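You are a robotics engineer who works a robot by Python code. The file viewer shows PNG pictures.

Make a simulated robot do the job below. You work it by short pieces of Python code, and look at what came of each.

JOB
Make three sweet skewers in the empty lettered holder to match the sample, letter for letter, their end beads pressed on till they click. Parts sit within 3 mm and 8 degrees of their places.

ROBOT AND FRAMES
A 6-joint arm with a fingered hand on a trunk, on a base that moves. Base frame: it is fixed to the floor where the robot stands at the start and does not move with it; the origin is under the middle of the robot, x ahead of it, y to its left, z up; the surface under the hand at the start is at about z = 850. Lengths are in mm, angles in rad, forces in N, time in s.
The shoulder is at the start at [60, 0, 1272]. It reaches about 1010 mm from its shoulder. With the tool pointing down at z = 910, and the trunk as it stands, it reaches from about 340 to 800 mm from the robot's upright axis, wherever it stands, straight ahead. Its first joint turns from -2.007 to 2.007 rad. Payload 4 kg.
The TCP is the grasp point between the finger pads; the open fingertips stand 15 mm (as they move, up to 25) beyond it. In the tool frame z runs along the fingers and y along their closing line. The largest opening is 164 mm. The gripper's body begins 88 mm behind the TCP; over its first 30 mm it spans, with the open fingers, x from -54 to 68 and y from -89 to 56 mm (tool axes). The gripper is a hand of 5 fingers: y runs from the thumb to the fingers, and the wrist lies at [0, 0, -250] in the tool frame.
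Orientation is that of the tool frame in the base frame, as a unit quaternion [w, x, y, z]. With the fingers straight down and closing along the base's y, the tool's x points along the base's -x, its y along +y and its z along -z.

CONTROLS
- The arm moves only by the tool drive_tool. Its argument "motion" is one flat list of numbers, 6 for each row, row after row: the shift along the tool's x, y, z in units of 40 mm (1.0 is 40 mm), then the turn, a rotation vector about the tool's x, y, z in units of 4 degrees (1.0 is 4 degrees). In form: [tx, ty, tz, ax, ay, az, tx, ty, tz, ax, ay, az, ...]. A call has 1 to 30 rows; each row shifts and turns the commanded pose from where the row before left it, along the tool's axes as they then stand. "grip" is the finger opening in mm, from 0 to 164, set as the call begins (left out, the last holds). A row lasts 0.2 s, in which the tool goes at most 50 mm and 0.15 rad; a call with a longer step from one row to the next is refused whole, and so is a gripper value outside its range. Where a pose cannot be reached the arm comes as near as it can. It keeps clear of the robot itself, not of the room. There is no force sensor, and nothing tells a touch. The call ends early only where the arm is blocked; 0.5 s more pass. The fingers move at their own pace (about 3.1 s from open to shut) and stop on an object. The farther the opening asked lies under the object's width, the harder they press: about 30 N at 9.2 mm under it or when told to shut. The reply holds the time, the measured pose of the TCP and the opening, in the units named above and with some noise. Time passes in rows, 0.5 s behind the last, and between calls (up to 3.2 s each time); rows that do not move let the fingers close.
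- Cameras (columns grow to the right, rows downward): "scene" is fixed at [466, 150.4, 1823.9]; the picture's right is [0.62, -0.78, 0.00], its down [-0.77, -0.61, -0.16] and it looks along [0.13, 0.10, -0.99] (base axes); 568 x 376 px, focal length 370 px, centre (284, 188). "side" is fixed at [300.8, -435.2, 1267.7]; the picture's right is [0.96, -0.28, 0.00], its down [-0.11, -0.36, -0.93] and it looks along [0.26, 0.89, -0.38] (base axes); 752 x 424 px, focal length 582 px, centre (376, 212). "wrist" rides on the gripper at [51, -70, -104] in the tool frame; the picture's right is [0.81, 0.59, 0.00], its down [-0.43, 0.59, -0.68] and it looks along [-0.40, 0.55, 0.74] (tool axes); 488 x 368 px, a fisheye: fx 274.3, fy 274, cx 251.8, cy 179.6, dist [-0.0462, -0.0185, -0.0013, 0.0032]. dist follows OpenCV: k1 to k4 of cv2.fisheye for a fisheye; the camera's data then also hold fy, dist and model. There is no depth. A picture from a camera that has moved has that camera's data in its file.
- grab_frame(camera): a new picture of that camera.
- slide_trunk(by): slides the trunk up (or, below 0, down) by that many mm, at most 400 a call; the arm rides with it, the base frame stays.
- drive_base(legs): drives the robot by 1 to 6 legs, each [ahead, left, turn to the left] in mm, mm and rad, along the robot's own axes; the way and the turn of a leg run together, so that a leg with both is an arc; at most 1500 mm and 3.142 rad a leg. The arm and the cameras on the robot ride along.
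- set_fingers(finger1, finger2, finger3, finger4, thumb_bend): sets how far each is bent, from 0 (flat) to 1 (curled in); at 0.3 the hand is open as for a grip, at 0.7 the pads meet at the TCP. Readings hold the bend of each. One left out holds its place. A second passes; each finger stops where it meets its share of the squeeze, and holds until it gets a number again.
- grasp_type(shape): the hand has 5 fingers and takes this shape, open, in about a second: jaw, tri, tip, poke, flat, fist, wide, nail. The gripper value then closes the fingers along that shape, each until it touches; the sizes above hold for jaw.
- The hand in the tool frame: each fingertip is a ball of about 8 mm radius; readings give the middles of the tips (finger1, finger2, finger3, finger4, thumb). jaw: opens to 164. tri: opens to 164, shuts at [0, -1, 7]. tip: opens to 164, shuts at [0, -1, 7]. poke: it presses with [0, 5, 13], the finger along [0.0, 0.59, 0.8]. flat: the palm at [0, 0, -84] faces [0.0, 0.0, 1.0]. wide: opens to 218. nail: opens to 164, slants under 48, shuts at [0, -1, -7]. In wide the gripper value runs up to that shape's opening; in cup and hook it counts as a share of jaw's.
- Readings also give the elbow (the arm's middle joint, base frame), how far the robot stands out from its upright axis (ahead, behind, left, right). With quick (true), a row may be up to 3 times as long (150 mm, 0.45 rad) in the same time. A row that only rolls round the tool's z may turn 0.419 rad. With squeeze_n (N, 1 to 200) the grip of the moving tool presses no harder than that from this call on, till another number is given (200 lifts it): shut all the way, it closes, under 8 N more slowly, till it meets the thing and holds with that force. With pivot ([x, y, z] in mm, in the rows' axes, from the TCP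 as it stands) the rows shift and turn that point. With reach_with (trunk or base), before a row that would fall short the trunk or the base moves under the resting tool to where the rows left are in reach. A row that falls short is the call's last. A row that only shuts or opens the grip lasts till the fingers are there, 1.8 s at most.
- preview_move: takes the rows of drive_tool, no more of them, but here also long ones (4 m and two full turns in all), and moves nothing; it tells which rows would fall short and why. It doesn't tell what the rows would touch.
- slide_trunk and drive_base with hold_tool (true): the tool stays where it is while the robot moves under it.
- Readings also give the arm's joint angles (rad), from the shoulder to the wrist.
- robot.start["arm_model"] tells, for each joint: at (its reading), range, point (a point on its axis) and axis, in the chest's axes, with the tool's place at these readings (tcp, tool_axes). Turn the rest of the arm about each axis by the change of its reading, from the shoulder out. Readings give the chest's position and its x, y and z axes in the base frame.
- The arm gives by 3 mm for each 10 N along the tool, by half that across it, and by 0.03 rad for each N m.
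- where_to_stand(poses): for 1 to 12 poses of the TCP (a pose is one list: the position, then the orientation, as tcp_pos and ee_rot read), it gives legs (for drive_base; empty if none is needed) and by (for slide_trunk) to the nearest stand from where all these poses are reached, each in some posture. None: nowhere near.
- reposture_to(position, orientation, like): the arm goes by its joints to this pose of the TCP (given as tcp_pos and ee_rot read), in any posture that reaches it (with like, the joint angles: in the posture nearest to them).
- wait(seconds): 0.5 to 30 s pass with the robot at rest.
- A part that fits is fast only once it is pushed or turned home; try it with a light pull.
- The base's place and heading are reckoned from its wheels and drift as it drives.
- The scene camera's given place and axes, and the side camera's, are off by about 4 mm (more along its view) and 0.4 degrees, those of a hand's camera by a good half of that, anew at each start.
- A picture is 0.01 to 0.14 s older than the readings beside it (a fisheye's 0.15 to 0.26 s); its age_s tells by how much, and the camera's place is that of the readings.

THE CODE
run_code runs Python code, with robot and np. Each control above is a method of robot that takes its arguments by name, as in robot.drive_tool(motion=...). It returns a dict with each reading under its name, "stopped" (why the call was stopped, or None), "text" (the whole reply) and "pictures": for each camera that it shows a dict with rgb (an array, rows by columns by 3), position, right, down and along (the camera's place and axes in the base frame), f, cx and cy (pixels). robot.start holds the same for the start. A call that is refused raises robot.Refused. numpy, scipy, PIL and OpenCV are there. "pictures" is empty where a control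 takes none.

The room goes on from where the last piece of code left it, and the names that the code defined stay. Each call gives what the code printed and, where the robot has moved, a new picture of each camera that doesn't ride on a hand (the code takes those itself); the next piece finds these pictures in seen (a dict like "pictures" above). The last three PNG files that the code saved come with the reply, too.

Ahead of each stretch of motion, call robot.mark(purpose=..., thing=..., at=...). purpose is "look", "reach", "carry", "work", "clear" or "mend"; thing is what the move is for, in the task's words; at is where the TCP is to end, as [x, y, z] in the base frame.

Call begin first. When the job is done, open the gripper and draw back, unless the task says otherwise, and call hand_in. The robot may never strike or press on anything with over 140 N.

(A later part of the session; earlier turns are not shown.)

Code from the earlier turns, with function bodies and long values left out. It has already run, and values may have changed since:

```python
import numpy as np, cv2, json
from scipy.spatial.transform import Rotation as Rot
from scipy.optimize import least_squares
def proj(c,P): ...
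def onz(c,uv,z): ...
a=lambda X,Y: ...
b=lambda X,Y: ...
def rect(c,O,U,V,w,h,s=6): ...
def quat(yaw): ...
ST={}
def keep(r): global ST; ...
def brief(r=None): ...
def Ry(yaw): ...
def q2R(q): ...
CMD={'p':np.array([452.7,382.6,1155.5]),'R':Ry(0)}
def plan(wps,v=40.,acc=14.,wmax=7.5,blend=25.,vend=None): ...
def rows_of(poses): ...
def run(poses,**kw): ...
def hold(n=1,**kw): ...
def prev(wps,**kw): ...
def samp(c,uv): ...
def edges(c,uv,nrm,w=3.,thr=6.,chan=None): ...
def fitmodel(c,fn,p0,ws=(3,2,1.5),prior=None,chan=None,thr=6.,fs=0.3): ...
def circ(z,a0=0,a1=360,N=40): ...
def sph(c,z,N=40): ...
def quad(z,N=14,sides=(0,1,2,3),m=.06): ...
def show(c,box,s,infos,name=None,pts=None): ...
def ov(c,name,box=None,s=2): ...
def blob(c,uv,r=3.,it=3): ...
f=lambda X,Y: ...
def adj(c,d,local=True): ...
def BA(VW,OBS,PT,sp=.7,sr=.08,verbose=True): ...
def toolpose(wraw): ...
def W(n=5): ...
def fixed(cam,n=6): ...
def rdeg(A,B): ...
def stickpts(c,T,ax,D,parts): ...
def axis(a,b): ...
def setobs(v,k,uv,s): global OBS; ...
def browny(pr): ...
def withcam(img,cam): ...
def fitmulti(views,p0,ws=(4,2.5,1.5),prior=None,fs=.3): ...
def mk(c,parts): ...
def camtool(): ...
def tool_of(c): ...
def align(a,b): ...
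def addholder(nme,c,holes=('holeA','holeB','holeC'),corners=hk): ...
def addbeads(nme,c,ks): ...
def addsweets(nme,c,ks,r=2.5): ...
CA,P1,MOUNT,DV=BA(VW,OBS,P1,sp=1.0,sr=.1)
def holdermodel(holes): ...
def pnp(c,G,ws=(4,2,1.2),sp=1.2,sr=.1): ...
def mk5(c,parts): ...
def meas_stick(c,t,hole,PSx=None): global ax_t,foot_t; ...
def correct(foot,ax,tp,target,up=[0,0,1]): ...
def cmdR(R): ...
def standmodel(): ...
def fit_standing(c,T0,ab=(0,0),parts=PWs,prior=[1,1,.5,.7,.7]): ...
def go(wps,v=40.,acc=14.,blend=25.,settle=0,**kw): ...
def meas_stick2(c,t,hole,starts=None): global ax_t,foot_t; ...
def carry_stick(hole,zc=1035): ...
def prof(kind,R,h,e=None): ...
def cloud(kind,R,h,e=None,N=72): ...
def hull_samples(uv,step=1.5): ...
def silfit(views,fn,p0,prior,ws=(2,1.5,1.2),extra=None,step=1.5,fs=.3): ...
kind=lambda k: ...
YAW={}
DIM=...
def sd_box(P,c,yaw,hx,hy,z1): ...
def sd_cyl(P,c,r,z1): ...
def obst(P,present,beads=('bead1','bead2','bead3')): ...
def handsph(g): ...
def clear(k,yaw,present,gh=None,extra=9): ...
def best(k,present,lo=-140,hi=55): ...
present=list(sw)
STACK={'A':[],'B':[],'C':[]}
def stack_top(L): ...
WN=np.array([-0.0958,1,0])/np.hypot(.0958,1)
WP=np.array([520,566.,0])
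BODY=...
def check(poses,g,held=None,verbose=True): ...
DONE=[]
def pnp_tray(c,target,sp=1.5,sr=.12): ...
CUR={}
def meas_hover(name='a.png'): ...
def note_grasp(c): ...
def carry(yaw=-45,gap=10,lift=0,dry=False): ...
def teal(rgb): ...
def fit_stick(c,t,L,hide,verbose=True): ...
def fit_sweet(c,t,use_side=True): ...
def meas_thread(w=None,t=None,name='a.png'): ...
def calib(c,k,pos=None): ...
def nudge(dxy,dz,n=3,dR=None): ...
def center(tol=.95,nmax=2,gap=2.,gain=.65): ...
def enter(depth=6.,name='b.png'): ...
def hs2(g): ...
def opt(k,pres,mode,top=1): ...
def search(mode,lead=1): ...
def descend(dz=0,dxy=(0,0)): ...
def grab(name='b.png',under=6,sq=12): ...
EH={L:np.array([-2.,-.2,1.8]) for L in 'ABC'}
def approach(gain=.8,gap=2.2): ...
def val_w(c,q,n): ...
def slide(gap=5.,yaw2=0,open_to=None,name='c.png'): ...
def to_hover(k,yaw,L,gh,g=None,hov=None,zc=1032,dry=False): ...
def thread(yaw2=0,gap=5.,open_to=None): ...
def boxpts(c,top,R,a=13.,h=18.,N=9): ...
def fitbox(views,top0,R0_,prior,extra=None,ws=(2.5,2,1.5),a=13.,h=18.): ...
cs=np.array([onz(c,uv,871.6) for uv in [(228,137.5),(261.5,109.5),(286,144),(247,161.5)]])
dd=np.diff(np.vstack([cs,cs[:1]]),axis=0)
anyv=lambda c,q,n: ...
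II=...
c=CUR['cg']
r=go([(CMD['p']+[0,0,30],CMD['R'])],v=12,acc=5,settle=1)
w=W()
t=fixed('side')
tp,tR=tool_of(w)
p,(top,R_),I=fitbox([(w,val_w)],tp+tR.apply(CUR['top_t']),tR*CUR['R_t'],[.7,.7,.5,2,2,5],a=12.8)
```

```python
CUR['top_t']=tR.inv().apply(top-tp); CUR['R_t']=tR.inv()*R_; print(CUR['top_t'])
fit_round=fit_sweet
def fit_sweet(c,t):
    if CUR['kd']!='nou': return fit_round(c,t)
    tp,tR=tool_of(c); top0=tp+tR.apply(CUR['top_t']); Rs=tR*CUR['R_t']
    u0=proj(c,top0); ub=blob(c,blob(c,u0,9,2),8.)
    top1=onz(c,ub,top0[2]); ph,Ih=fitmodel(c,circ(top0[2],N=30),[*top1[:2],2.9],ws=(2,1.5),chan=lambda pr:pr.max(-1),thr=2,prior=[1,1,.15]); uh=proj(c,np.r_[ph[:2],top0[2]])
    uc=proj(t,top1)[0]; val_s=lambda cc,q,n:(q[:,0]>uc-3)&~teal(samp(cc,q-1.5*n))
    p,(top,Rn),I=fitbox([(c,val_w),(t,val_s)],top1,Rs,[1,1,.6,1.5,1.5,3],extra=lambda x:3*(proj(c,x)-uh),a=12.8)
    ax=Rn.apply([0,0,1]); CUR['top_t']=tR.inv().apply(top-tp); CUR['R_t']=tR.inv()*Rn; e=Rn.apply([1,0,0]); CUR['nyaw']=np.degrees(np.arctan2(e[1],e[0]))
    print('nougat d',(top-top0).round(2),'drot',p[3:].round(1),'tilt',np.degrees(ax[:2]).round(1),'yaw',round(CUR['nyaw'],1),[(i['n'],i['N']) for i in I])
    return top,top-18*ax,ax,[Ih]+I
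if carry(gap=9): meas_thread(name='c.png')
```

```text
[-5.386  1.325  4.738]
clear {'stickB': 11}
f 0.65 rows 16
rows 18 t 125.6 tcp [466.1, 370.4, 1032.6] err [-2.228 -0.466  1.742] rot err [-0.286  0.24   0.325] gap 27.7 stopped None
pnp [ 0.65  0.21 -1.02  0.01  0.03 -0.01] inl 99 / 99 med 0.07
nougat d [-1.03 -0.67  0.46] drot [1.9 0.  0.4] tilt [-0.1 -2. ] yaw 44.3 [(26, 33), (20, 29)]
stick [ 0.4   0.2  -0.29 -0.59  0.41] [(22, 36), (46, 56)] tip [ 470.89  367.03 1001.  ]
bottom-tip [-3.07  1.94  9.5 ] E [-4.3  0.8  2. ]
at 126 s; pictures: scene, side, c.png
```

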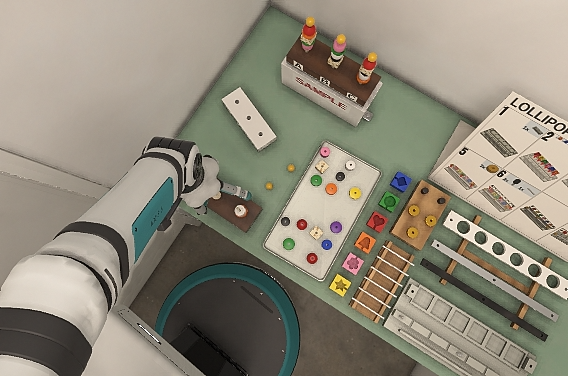

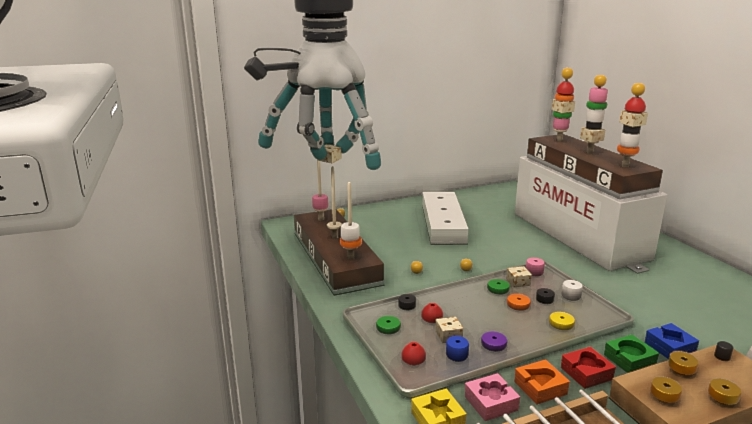

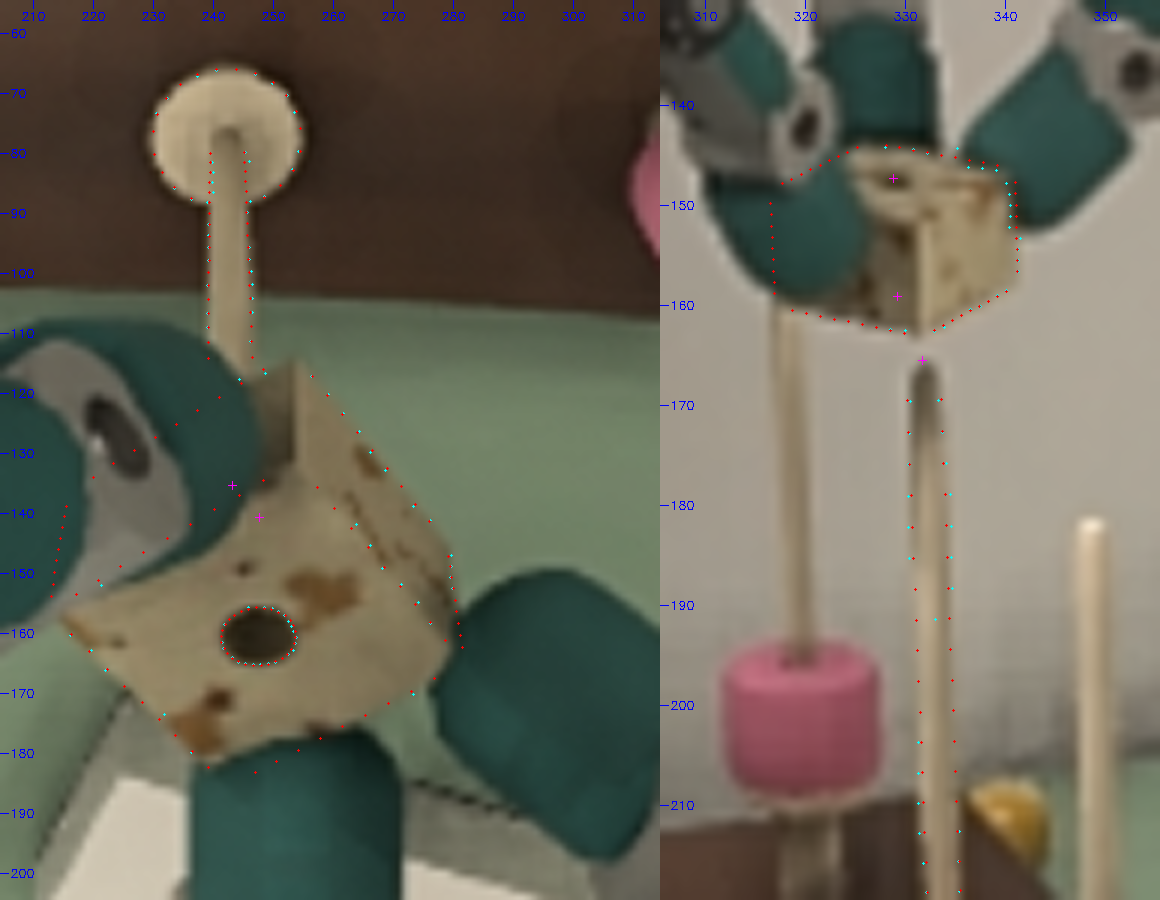

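```python
def thread(gap=5.,open_to=None):
    approach(gain=.85)
    if not center(tol=1.0): print('NOT CENTRED'); return False
    z0=CUR['top_t'][2]; b0=CUR['bot'][2]; c0=CMD['p'][2]; enter()
    lost=(CUR['bot'][2]-b0)-(CMD['p'][2]-c0); print('lost',round(lost,2),'slip',round(CUR['top_t'][2]-z0,2))
    if CUR['off'][2]>-3.8 or np.hypot(*CUR['off'][:2])>1.3 or lost>2.2: print('DOUBT'); return False
    y2=((5-CUR['nyaw']-20)%90+20) if CUR['kd']=='nou' else 0; print('turn',y2)
    return slide(gap=gap,yaw2=y2,open_to=open_to)
thread(gap=4)
```

```text
rows 4 t 126.5 tcp [469.5, 370.0, 1025.6] err [-1.434  0.782  2.039] rot err [-0.286  0.24   0.325] gap 27.7 stopped None
pnp [ 0.07 -0.11 -1.53  0.03  0.01 -0.03] inl 99 / 99 med 0.08
nougat d [-0.16  0.01  0.16] drot [ 0.1  0.1 -0. ] tilt [ 0.1 -2.1] yaw 44.3 [(28, 35), (23, 30)]
stick [ 0.26 -0.09 -0.13 -0.29  0.86] [(25, 36), (49, 56)] tip [ 471.07  367.33 1001.46]
bottom-tip [-0.72  0.76  2.41] E [-4.1  1.5  2.5]
rows 3 t 127.3 tcp [470.3, 368.9, 1024.4] err [-1.1    0.178  1.082] rot err [-0.286  0.24   0.325] gap 27.7 stopped None
pnp [ 0.93 -0.39 -1.21  0.1   0.04  0.01] inl 98 / 98 med 0.08
nougat d [-0.04 -0.03  0.08] drot [-0.2  0.7  0.3] tilt [ 0.7 -1.8] yaw 44.6 [(27, 34), (23, 28)]
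stick [ 0.29 -0.   -0.12 -0.15  0.38] [(26, 36), (48, 56)] tip [ 471.13  367.71 1000.98]
bottom-tip [0.3  0.81 2.47] E [-3.3  2.6  2.3]
rows 5 t 128.4 tcp [472.1, 369.5, 1015.9] err [0.79  1.021 1.052] rot err [-0.286  0.24   0.325] gap 28.3 stopped None
pnp [ 0.32  0.99 -1.17  0.02  0.    0.05] inl 95 / 95 med 0.08
nougat d [ 0.9   0.21 -0.99] drot [0.1 0.2 0.4] tilt [ 1. -2.] yaw 45.0 [(25, 36), (21, 30)]
stick [0.36 0.14 0.65 0.1  0.25] [(30, 36), (43, 56)] tip [ 472.74  368.36 1000.84]
bottom-tip [ 0.45 -0.28 -5.02] E [-2.2  2.1  4.1]
lost 0.83 slip 1.0
turn 49.97667020903457
clear {'stickA': 22, 'stickC': 6}
rows 10 t 130.7 tcp [469.6, 364.6, 930.4] err [0.885 0.013 1.069] rot err [-0.058  0.29   0.066] gap 27.9 stopped None
rows 2 t 132.4 tcp [468.4, 364.0, 931.4] err [-0.315 -0.587  2.069] rot err [-0.168  0.172 -0.05 ] gap 37.7 stopped None
at 132 s; pictures: scene, side, a.png, b.png, c.png
```

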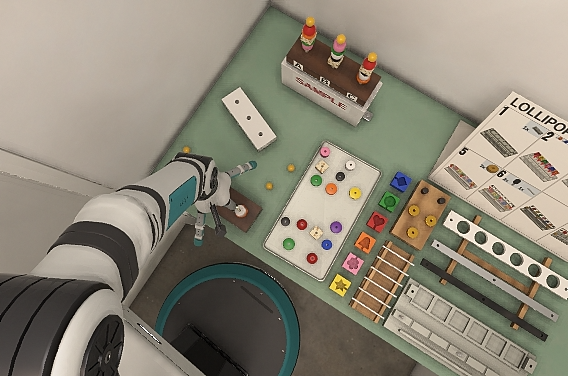

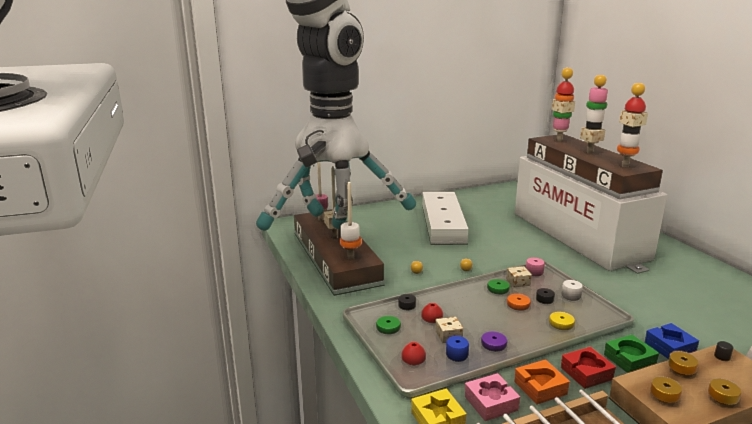

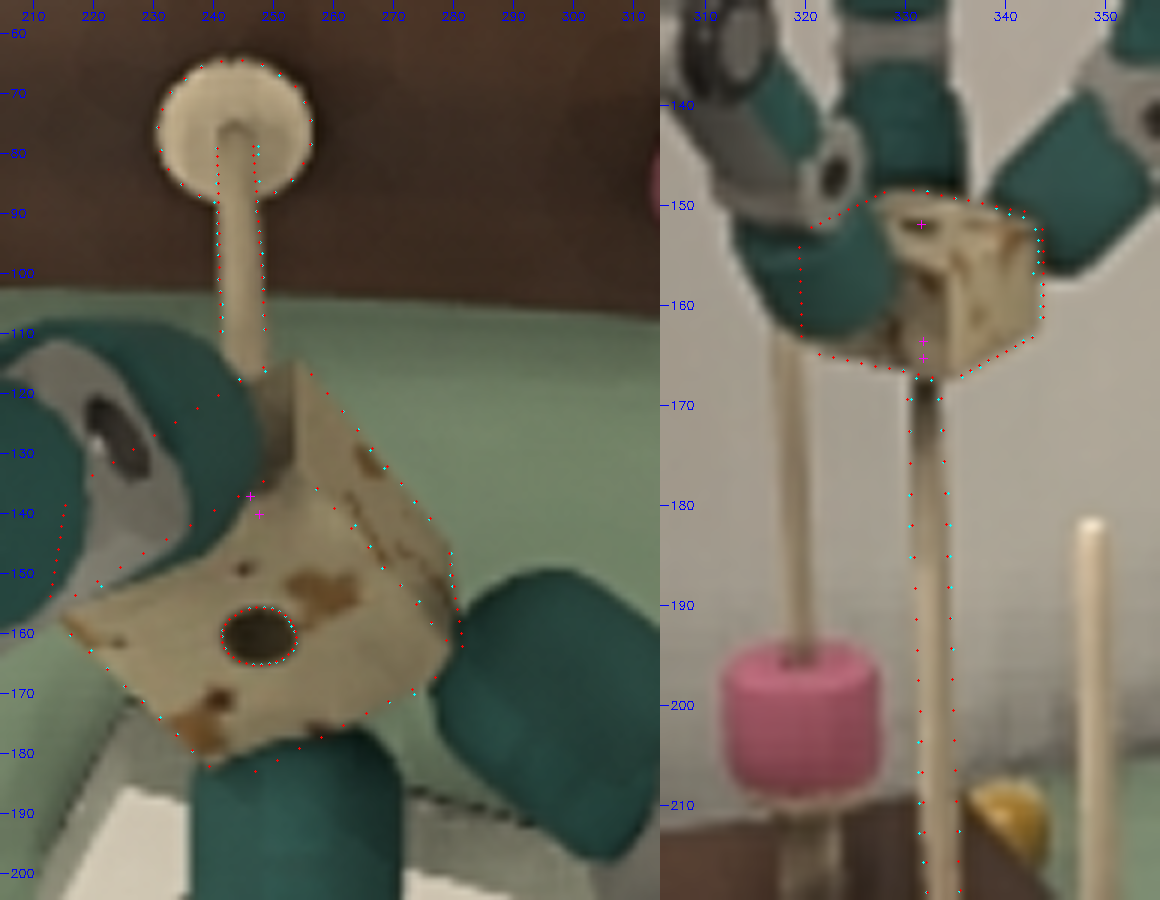

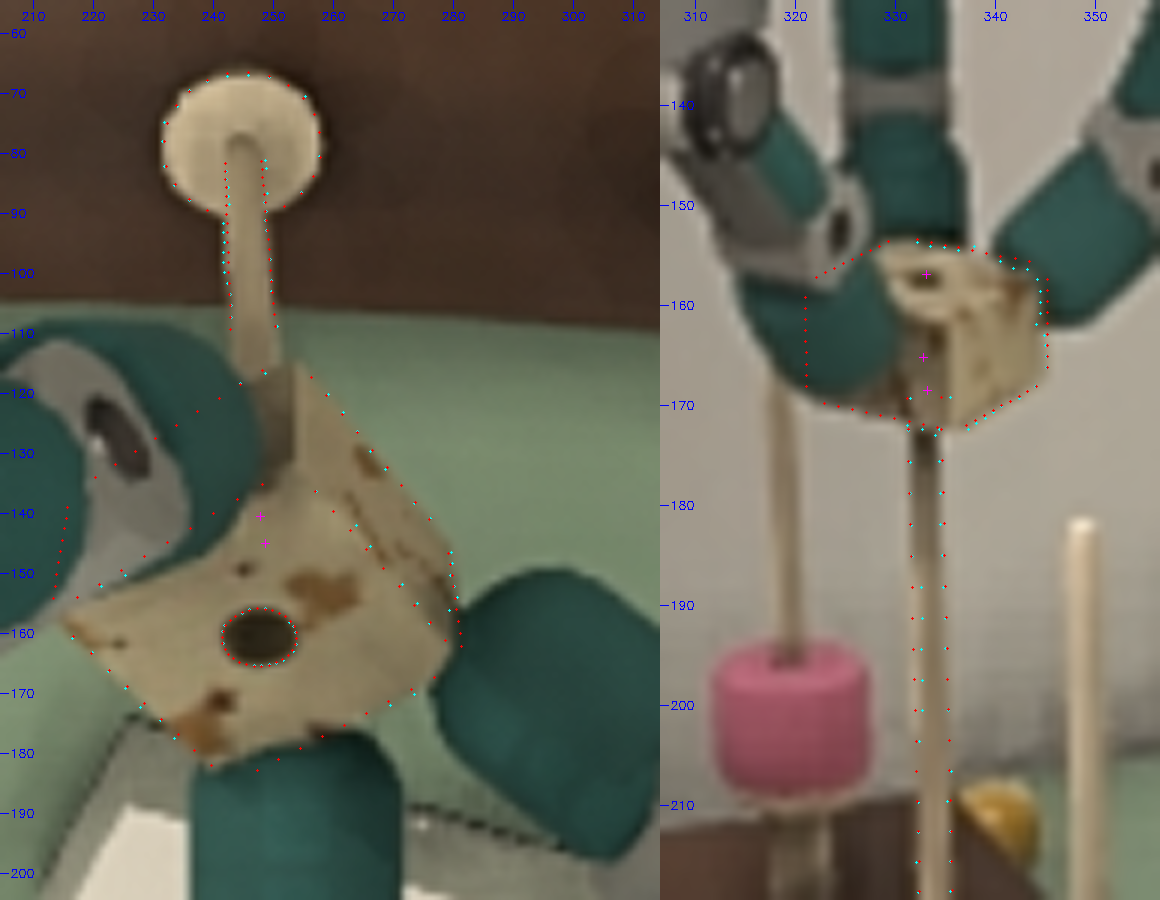

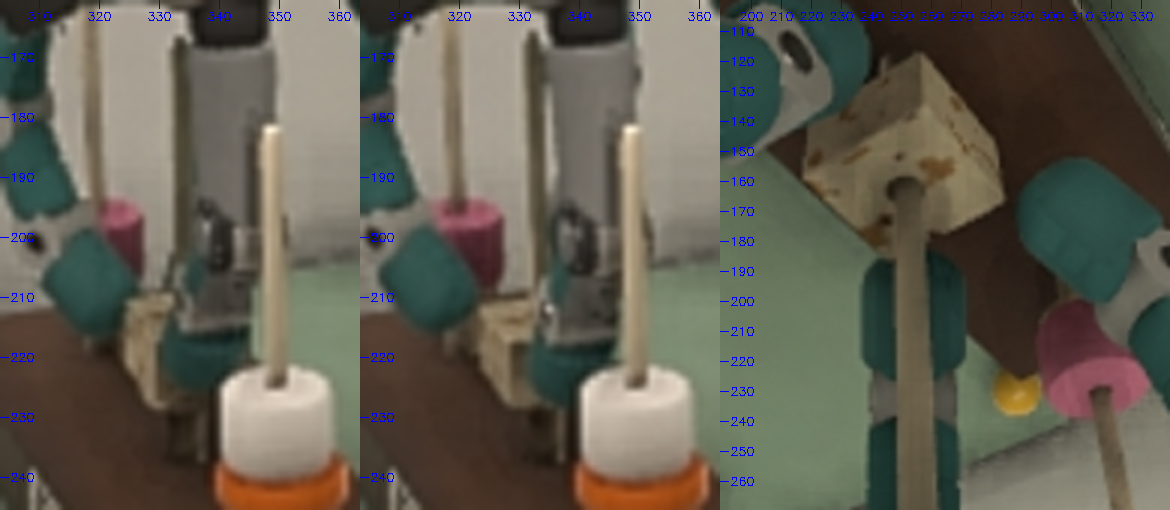

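```python
def skew(name='c.png'):
    t=fixed('side',8); pts_=np.array([np.r_[P1['hole'+L][:2],stack_top(L)] for L in 'ABC']); show(t,(300,140,375,270),8,[],name,pts=proj(t,pts_)); return t
if to_hover('green2',-3,'A',8.3): meas_hover()
_=skew()
```

```text
clear {'stickB': 10, 'stickC': 6}
f 1.0 rows 15
rows 17 t 136.0 tcp [488.3, 152.9, 895.4] err [-0.714  1.024  3.8  ] rot err [0.026 0.229 0.272] gap 37.7 stopped None
pnp_tray [-0.91 -3.01  1.07  0.01  0.01  0.08] {'yellow': [0.2, -0.0], 'red1': [0.0, 0.0], 'purple': [-0.3, -0.2], 'green2': [-0.2, 0.4], 'blue': [0.4, -0.1], 'red2': [-0.1, -0.2]}
target seen [-0.26 -0.17  0.  ] tp-tgt [-2.89  0.52 24.97] E [-2.4  0.2  2.3] rot [ 0.17 -0.1   0.08]
at 136 s; pictures: scene, side, a.png, c.png
```

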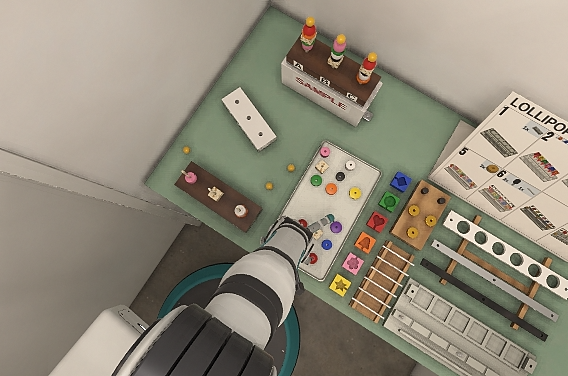

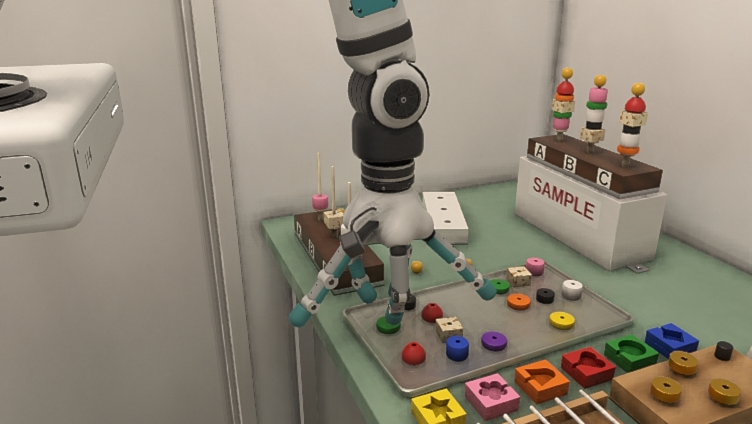

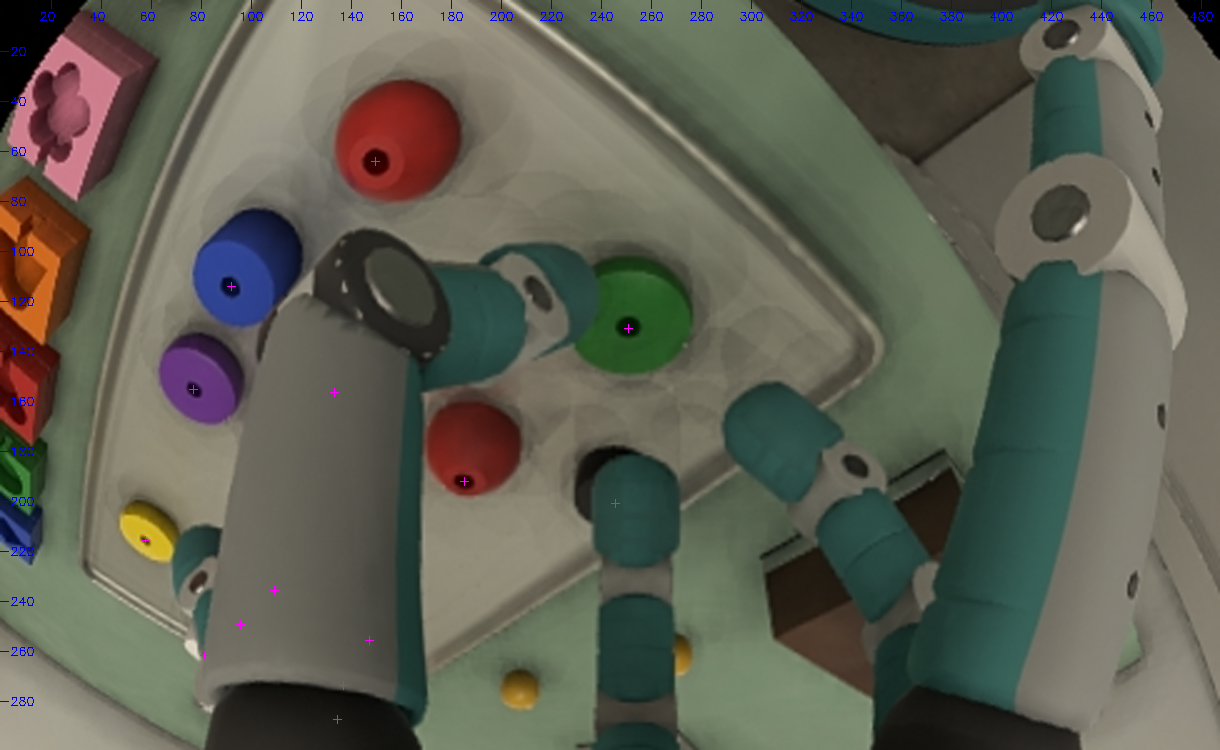

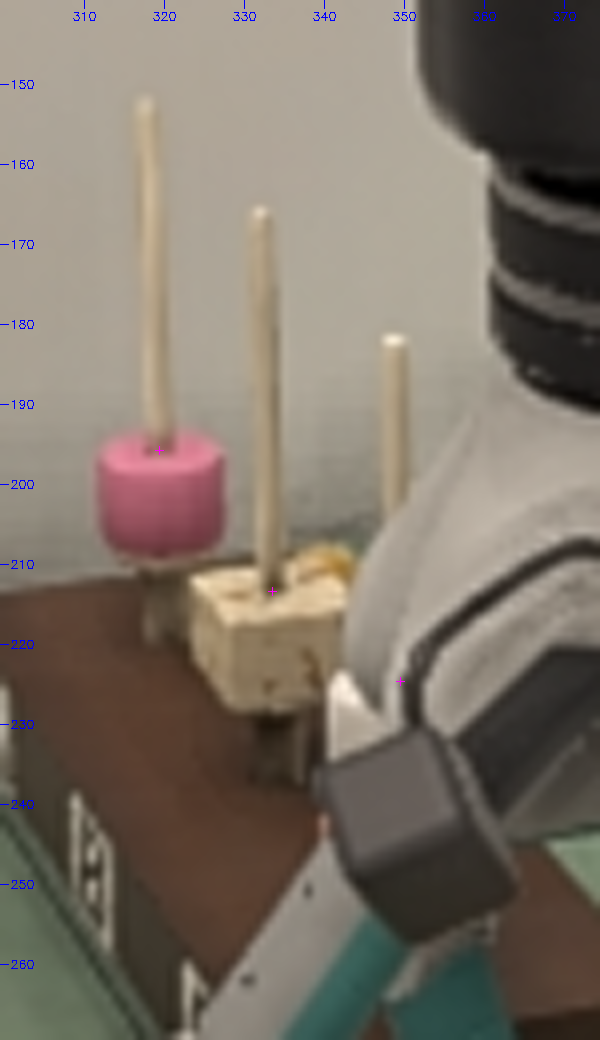

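```python
EH['B']=np.array([-3.,1.,2.2]); EH['A']=np.array([-2.,1.,2.2]); EH['C']=np.array([-2.,.5,2.])
descend(dz=-.2); grab()
if ST['finger_gap']>25 and CUR['top_t'][2]<6.6 and carry(gap=8,lift=34): meas_thread(name='c.png')
```

```text
rows 4 t 137.1 tcp [489.8, 147.8, 869.9] err [-0.704 -0.845  3.469] rot err [ 0.084  0.014 -0.219] gap 37.7 stopped None
rows 3 t 138.8 tcp [489.6, 147.8, 869.6] err [-0.904 -0.845  3.169] rot err [ 0.084  0.014 -0.219] gap 28.5 stopped None
[[98.1, -31.7, 1.0], [11.5, 16.9, 5.7], [-11.7, 16.3, 5.6], [-97.0, -32.3, 0.8], [0.5, -19.4, 4.6]]
pnp_tray [ 1.42 -0.6  -0.06  0.01  0.02  0.  ] {'green2': [0.0, -0.0]}
in hand [-2.16  3.44  6.23]
ball centre over tray 9.5 moved [ 0. -0.  0.]
clear {'stickA': 3, 'stickB': 9, 'stickC': 9}
f 0.05 rows 18
rows 20 t 143.0 tcp [462.4, 441.8, 1024.8] err [-0.219  0.37   1.42 ] rot err [-0.082  0.098  0.222] gap 27.9 stopped None
pnp [ 1.22 -0.92  0.91  0.04  0.01 -0.  ] inl 91 / 92 med 0.08
sweet d [-1.13 -0.16  1.  ] drot [-1.5 -0.5  0. ] tilt [-0.6  1.3] hole r 2.88 [(56, 64), (17, 20)]
stick [ 0.03 -0.8   0.3   0.07 -0.  ] [(22, 36), (33, 36)] tip [ 465.16  442.37 1000.6 ]
bottom-tip [-2.13  1.33 10.24] E [-2.5  1.7  2.5]
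at 143 s; pictures: scene, side, b.png, c.png
```

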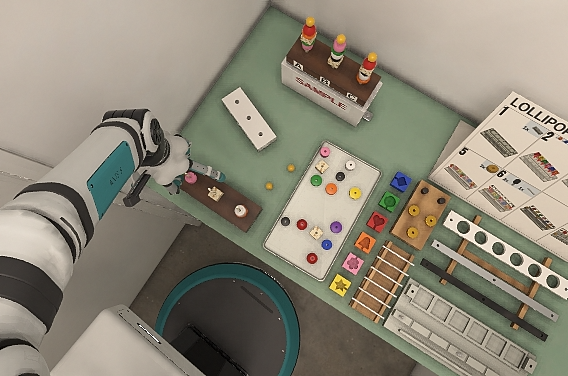

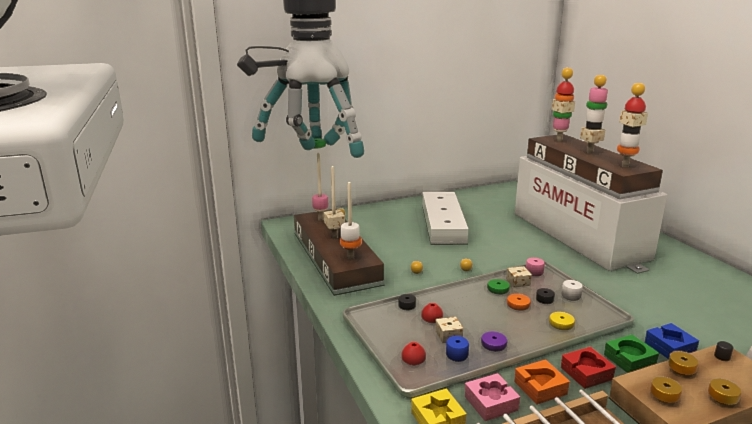

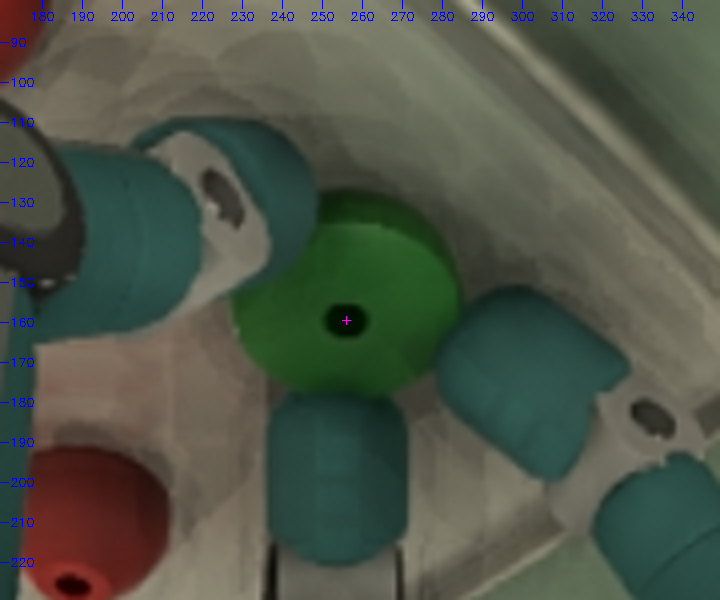

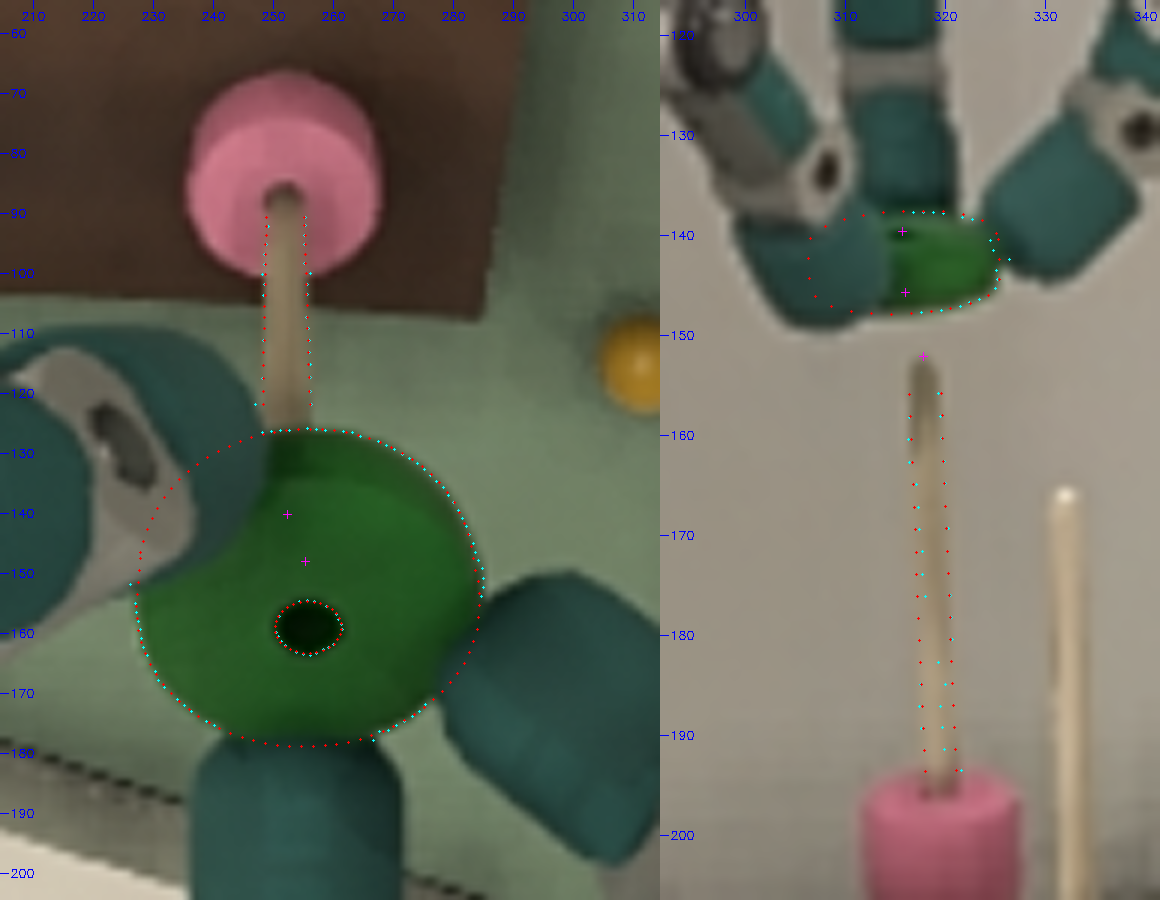

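```python
def check(poses,g,held=None,verbose=True,skip=None):
    S,O=handsph(g); X=np.vstack([S,O,BODY]+([np.array([[0,0,7,held]])] if held else [])); res={}
    pp=[(CMD['p'],CMD['R'])]+list(poses)
    for (p0,Ra),(p1,Rb) in zip(pp[:-1],pp[1:]):
        for t in(.25,.5,.75,1):
            R=Rot.from_rotvec((Rb*Ra.inv()).as_rotvec()*t)*Ra; p=p0+(p1-p0)*t; P=R.apply(X[:,:3])+p; o={}
            for L in 'ABC':
                h=P1['hole'+L]; d=sd_cyl(P,h,4,1002 if L not in DONE else 1010)
                if L in DONE: d=np.minimum(d,sd_cyl(P,h,10,1010))
                if STACK[L]: d=np.minimum(d,sd_cyl(P,h,18,stack_top(L)))
                dist=np.linalg.norm(p[:2]-h[:2])
                if dist<8 or(held and L==CUR.get('L') and dist<30 and p[2]>1020): d=np.where(np.linalg.norm(P[:,:2]-h[:2],axis=1)<50,99,d)
                o['stick'+L]=d
            o['holder']=sd_box(P,P1['holeB'],5,38,111,886); o['stand']=sd_box(P,np.array([683,441]),-16,31,86,879)
            o['sample']=sd_box(P,np.array([884,326]),6,52,122,1110); o['wall']=-(P-WP)@WN
            for j,v in o.items(): res[j]=min(res.get(j,999),(v-X[:,3]).min())
    m=min(res.values())
    if verbose: print('clear',{k:round(float(v)) for k,v in res.items() if v<25})
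    return m
if thread(open_to=38):
    print(opt('black1',present,1,4))
    if to_hover('black1',-3,'B',8.3):
        meas_hover(); p,I=calib(CUR['c'],'black1')
```

```text
rows 4 t 143.9 tcp [465.7, 440.7, 1016.5] err [1.268 0.398 1.16 ] rot err [-0.082  0.098  0.222] gap 27.9 stopped None
pnp [ 1.84  1.05 -0.9   0.02  0.   -0.04] inl 91 / 92 med 0.08
sweet d [ 0.39  0.03 -0.7 ] drot [ 0.6 -0.5 -0. ] tilt [-1.1  0.6] hole r 2.88 [(55, 64), (15, 23)]
stick [-0.07 -0.91  0.4   0.33  0.  ] [(31, 36), (24, 36)] tip [ 465.26  442.77 1000.6 ]
bottom-tip [1.1  0.17 1.75] E [-1.5  1.9  2.7]
rows 3 t 144.6 tcp [465.7, 439.6, 1015.9] err [ 1.984 -0.593  0.56 ] rot err [-0.082  0.098  0.222] gap 27.9 stopped None
pnp [ 1.36  0.28 -0.26  0.02  0.01 -0.04] inl 90 / 91 med 0.06
sweet d [-0.45  0.02  0.68] drot [-0.7  0.4 -0. ] tilt [-0.7  1.4] hole r 2.89 [(57, 64), (19, 23)]
stick [-0.01 -0.73  0.36  0.17  0.  ] [(31, 36), (28, 36)] tip [ 465.24  442.63 1000.6 ]
bottom-tip [ 0.06 -0.59  1.34] E [-1.3  1.3  1.6]
rows 4 t 145.5 tcp [463.9, 439.9, 1007.7] err [ 0.202 -0.471 -0.296] rot err [-0.082  0.098  0.222] gap 27.5 stopped None
pnp [ 0.85  2.72 -2.25  0.    0.01 -0.  ] inl 87 / 90 med 0.08
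sweet d [ 0.37 -0.46 -0.42] drot [1.9 0.5 0. ] tilt [-0.2 -0.6] hole r 2.86 [(56, 64), (3, 17)]
stick [ 0.12 -0.66 -0.17  0.   -0.  ] [(31, 36), (28, 36)] tip [ 464.32  442.37 1000.6 ]
bottom-tip [ 0.31 -0.22 -2.86] E [-2.3  1.3  5.2]
lost 3.14 slip 0.42
DOUBT
at 146 s; pictures: scene, side, a.png, b.png
```

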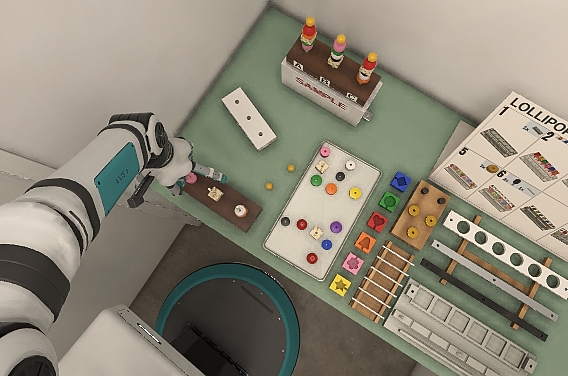

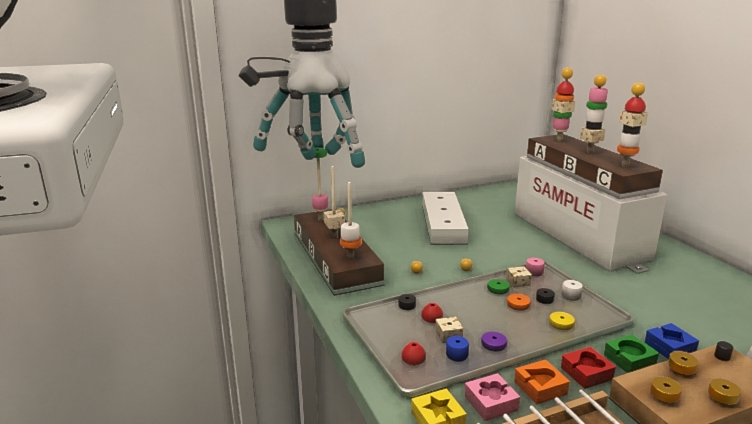

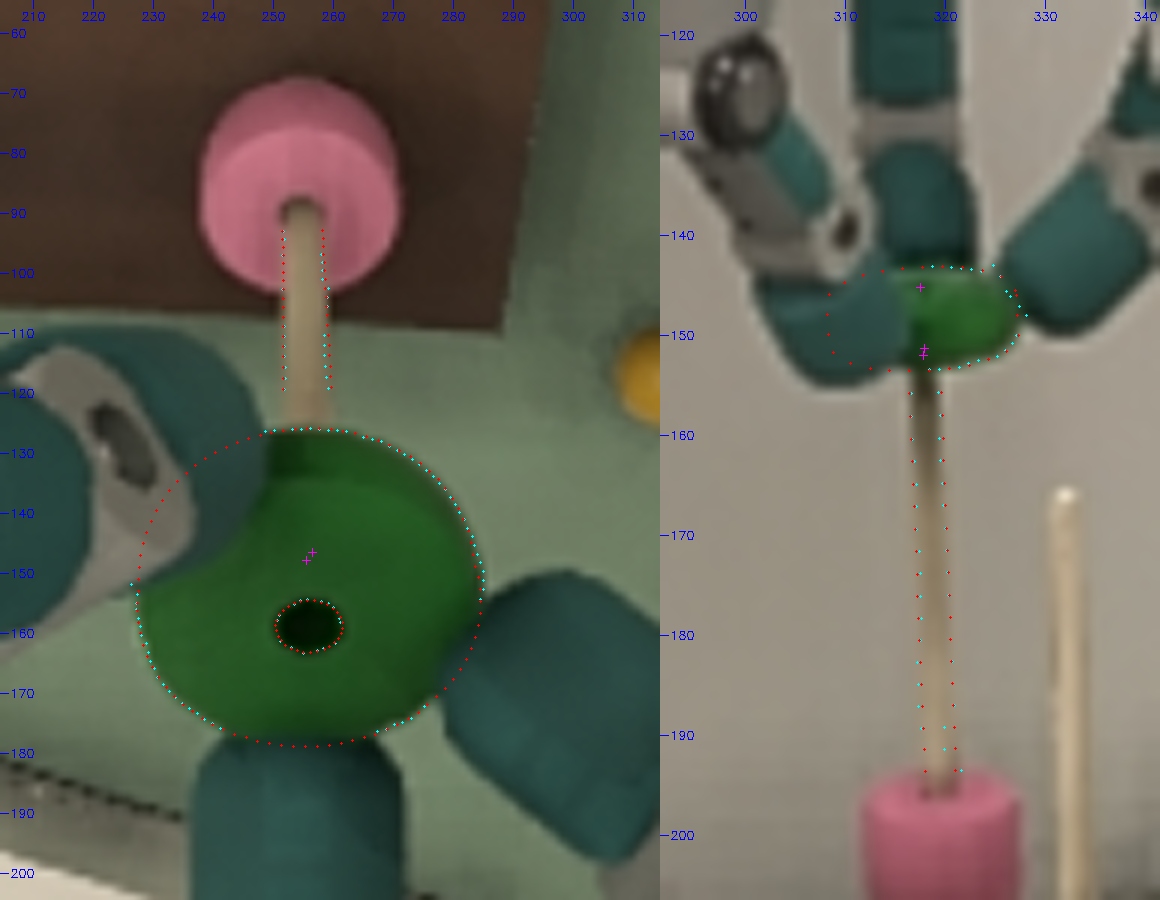

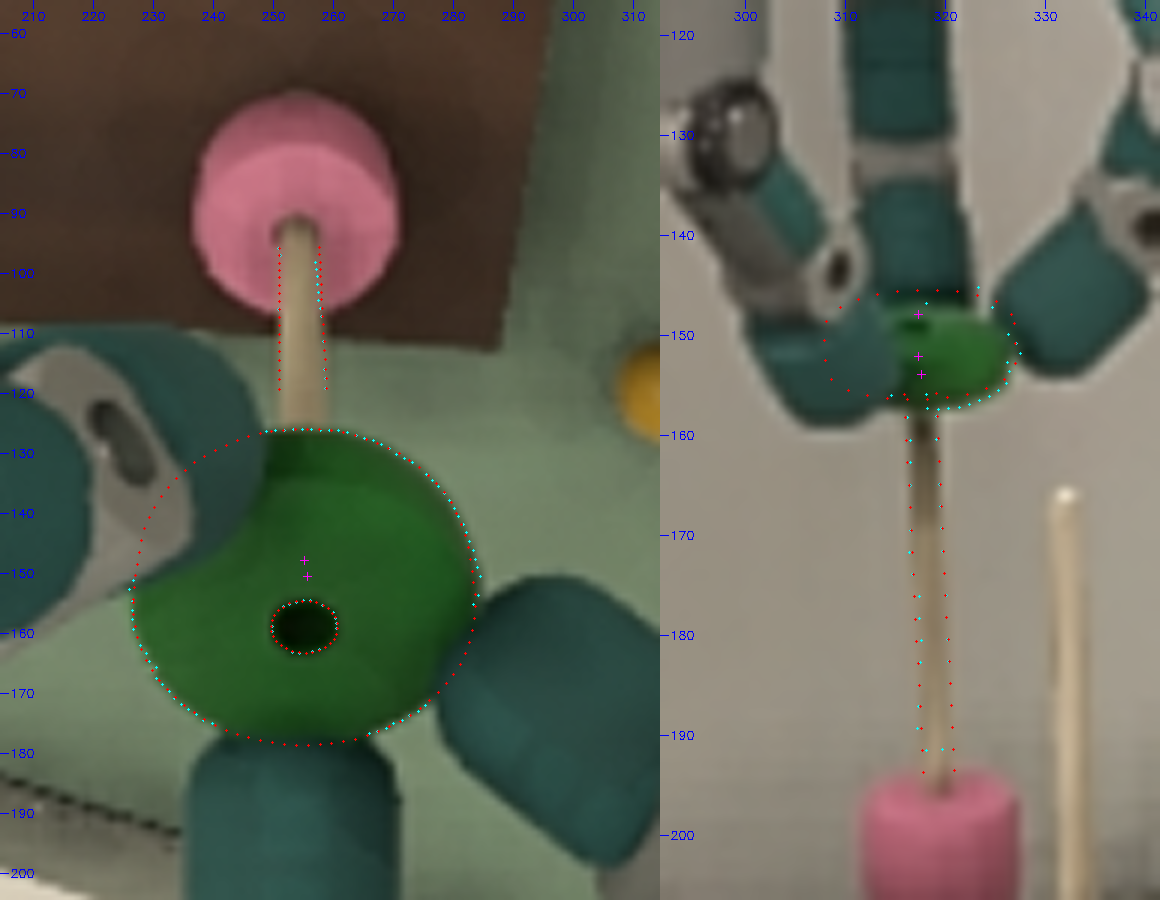

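```python
def enter(depth=6.,name='b.png'):
    o=CUR['off']; p0=CMD['p'].copy(); D=o[2]+depth; n=int(np.ceil(D/2.5))
    run([(p0+[-o[0]*.3,-o[1]*.3,-D*(i+1)/n],CMD['R']) for i in range(n)]+[(p0+[-o[0]*.3,-o[1]*.3,-D],CMD['R'])]*2)
    meas_thread(name=name)
keep(robot.wait(seconds=0.5)); meas_thread(name='b.png')
if CUR['off'][2]<-3.8 and slide(open_to=38):
    print(opt('black1',present,1,4))
    if to_hover('black1',-3,'B',8.3):
        meas_hover(); p,I=calib(CUR['c'],'black1')
```

```text
pnp [ 1.2   0.72 -0.12  0.01  0.   -0.02] inl 85 / 86 med 0.09
sweet d [-0.33 -0.17  0.57] drot [-0.1  1.   0. ] tilt [ 0.8 -0.5] hole r 2.87 [(57, 65), (17, 22)]
stick [ 0.22 -1.07 -0.19  0.24 -0.  ] [(28, 36), (27, 36)] tip [ 464.38  442.43 1000.6 ]
bottom-tip [-0.38 -0.2  -4.77] E [-2.4  1.6  2.7]
clear {'stickB': 14}
rows 7 t 147.7 tcp [464.1, 441.8, 945.9] err [0.037 0.747 2.253] rot err [-0.184  0.231  0.218] gap 27.9 stopped None
rows 2 t 149.4 tcp [464.1, 441.8, 946.2] err [0.037 0.747 2.553] rot err [-0.184  0.231  0.218] gap 37.7 stopped None
[(np.float64(4.748), np.float64(-3.0), 8.3, array([ 5. , 12. , 11.3])), (np.float64(4.73), np.float64(0.0), 8.3, array([ 6.2, 12. , 12. ])), (np.float64(4.712), np.float64(3.0), 8.3, array([ 7.4, 12. , 12. ])), (np.float64(4.694), np.float64(6.0), 8.3, array([7.8, 9.2, 8.7]))]
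clear {'stickA': 18, 'stickB': 14, 'stickC': 12}
f 0.5 rows 17
rows 19 t 153.4 tcp [712.3, 153.1, 891.7] err [ 1.057 -1.913  0.1  ] rot err [-0.432  0.242  0.27 ] gap 31.6 stopped None
pnp_tray [-0.82 -2.2   0.2   0.02 -0.02  0.06] {'pink1': [-0.1, -0.0], 'white1': [-0.3, -0.3], 'black1': [0.2, 0.2], 'green1': [0.3, 0.2], 'or1': [-0.4, -0.2], 'yellow': [0.2, 0.0]}
target seen [-0.02 -0.2   0.  ] tp-tgt [-1.3 -3.7 22.1] E [-0.8 -4.  -0.6] rot [-0.18  0.06 -0.  ]
calib black1 [11.79 11.83  0.67 -0.  ] 64 65
at 153 s; pictures: scene, side, b.png, c.png, a.png
```

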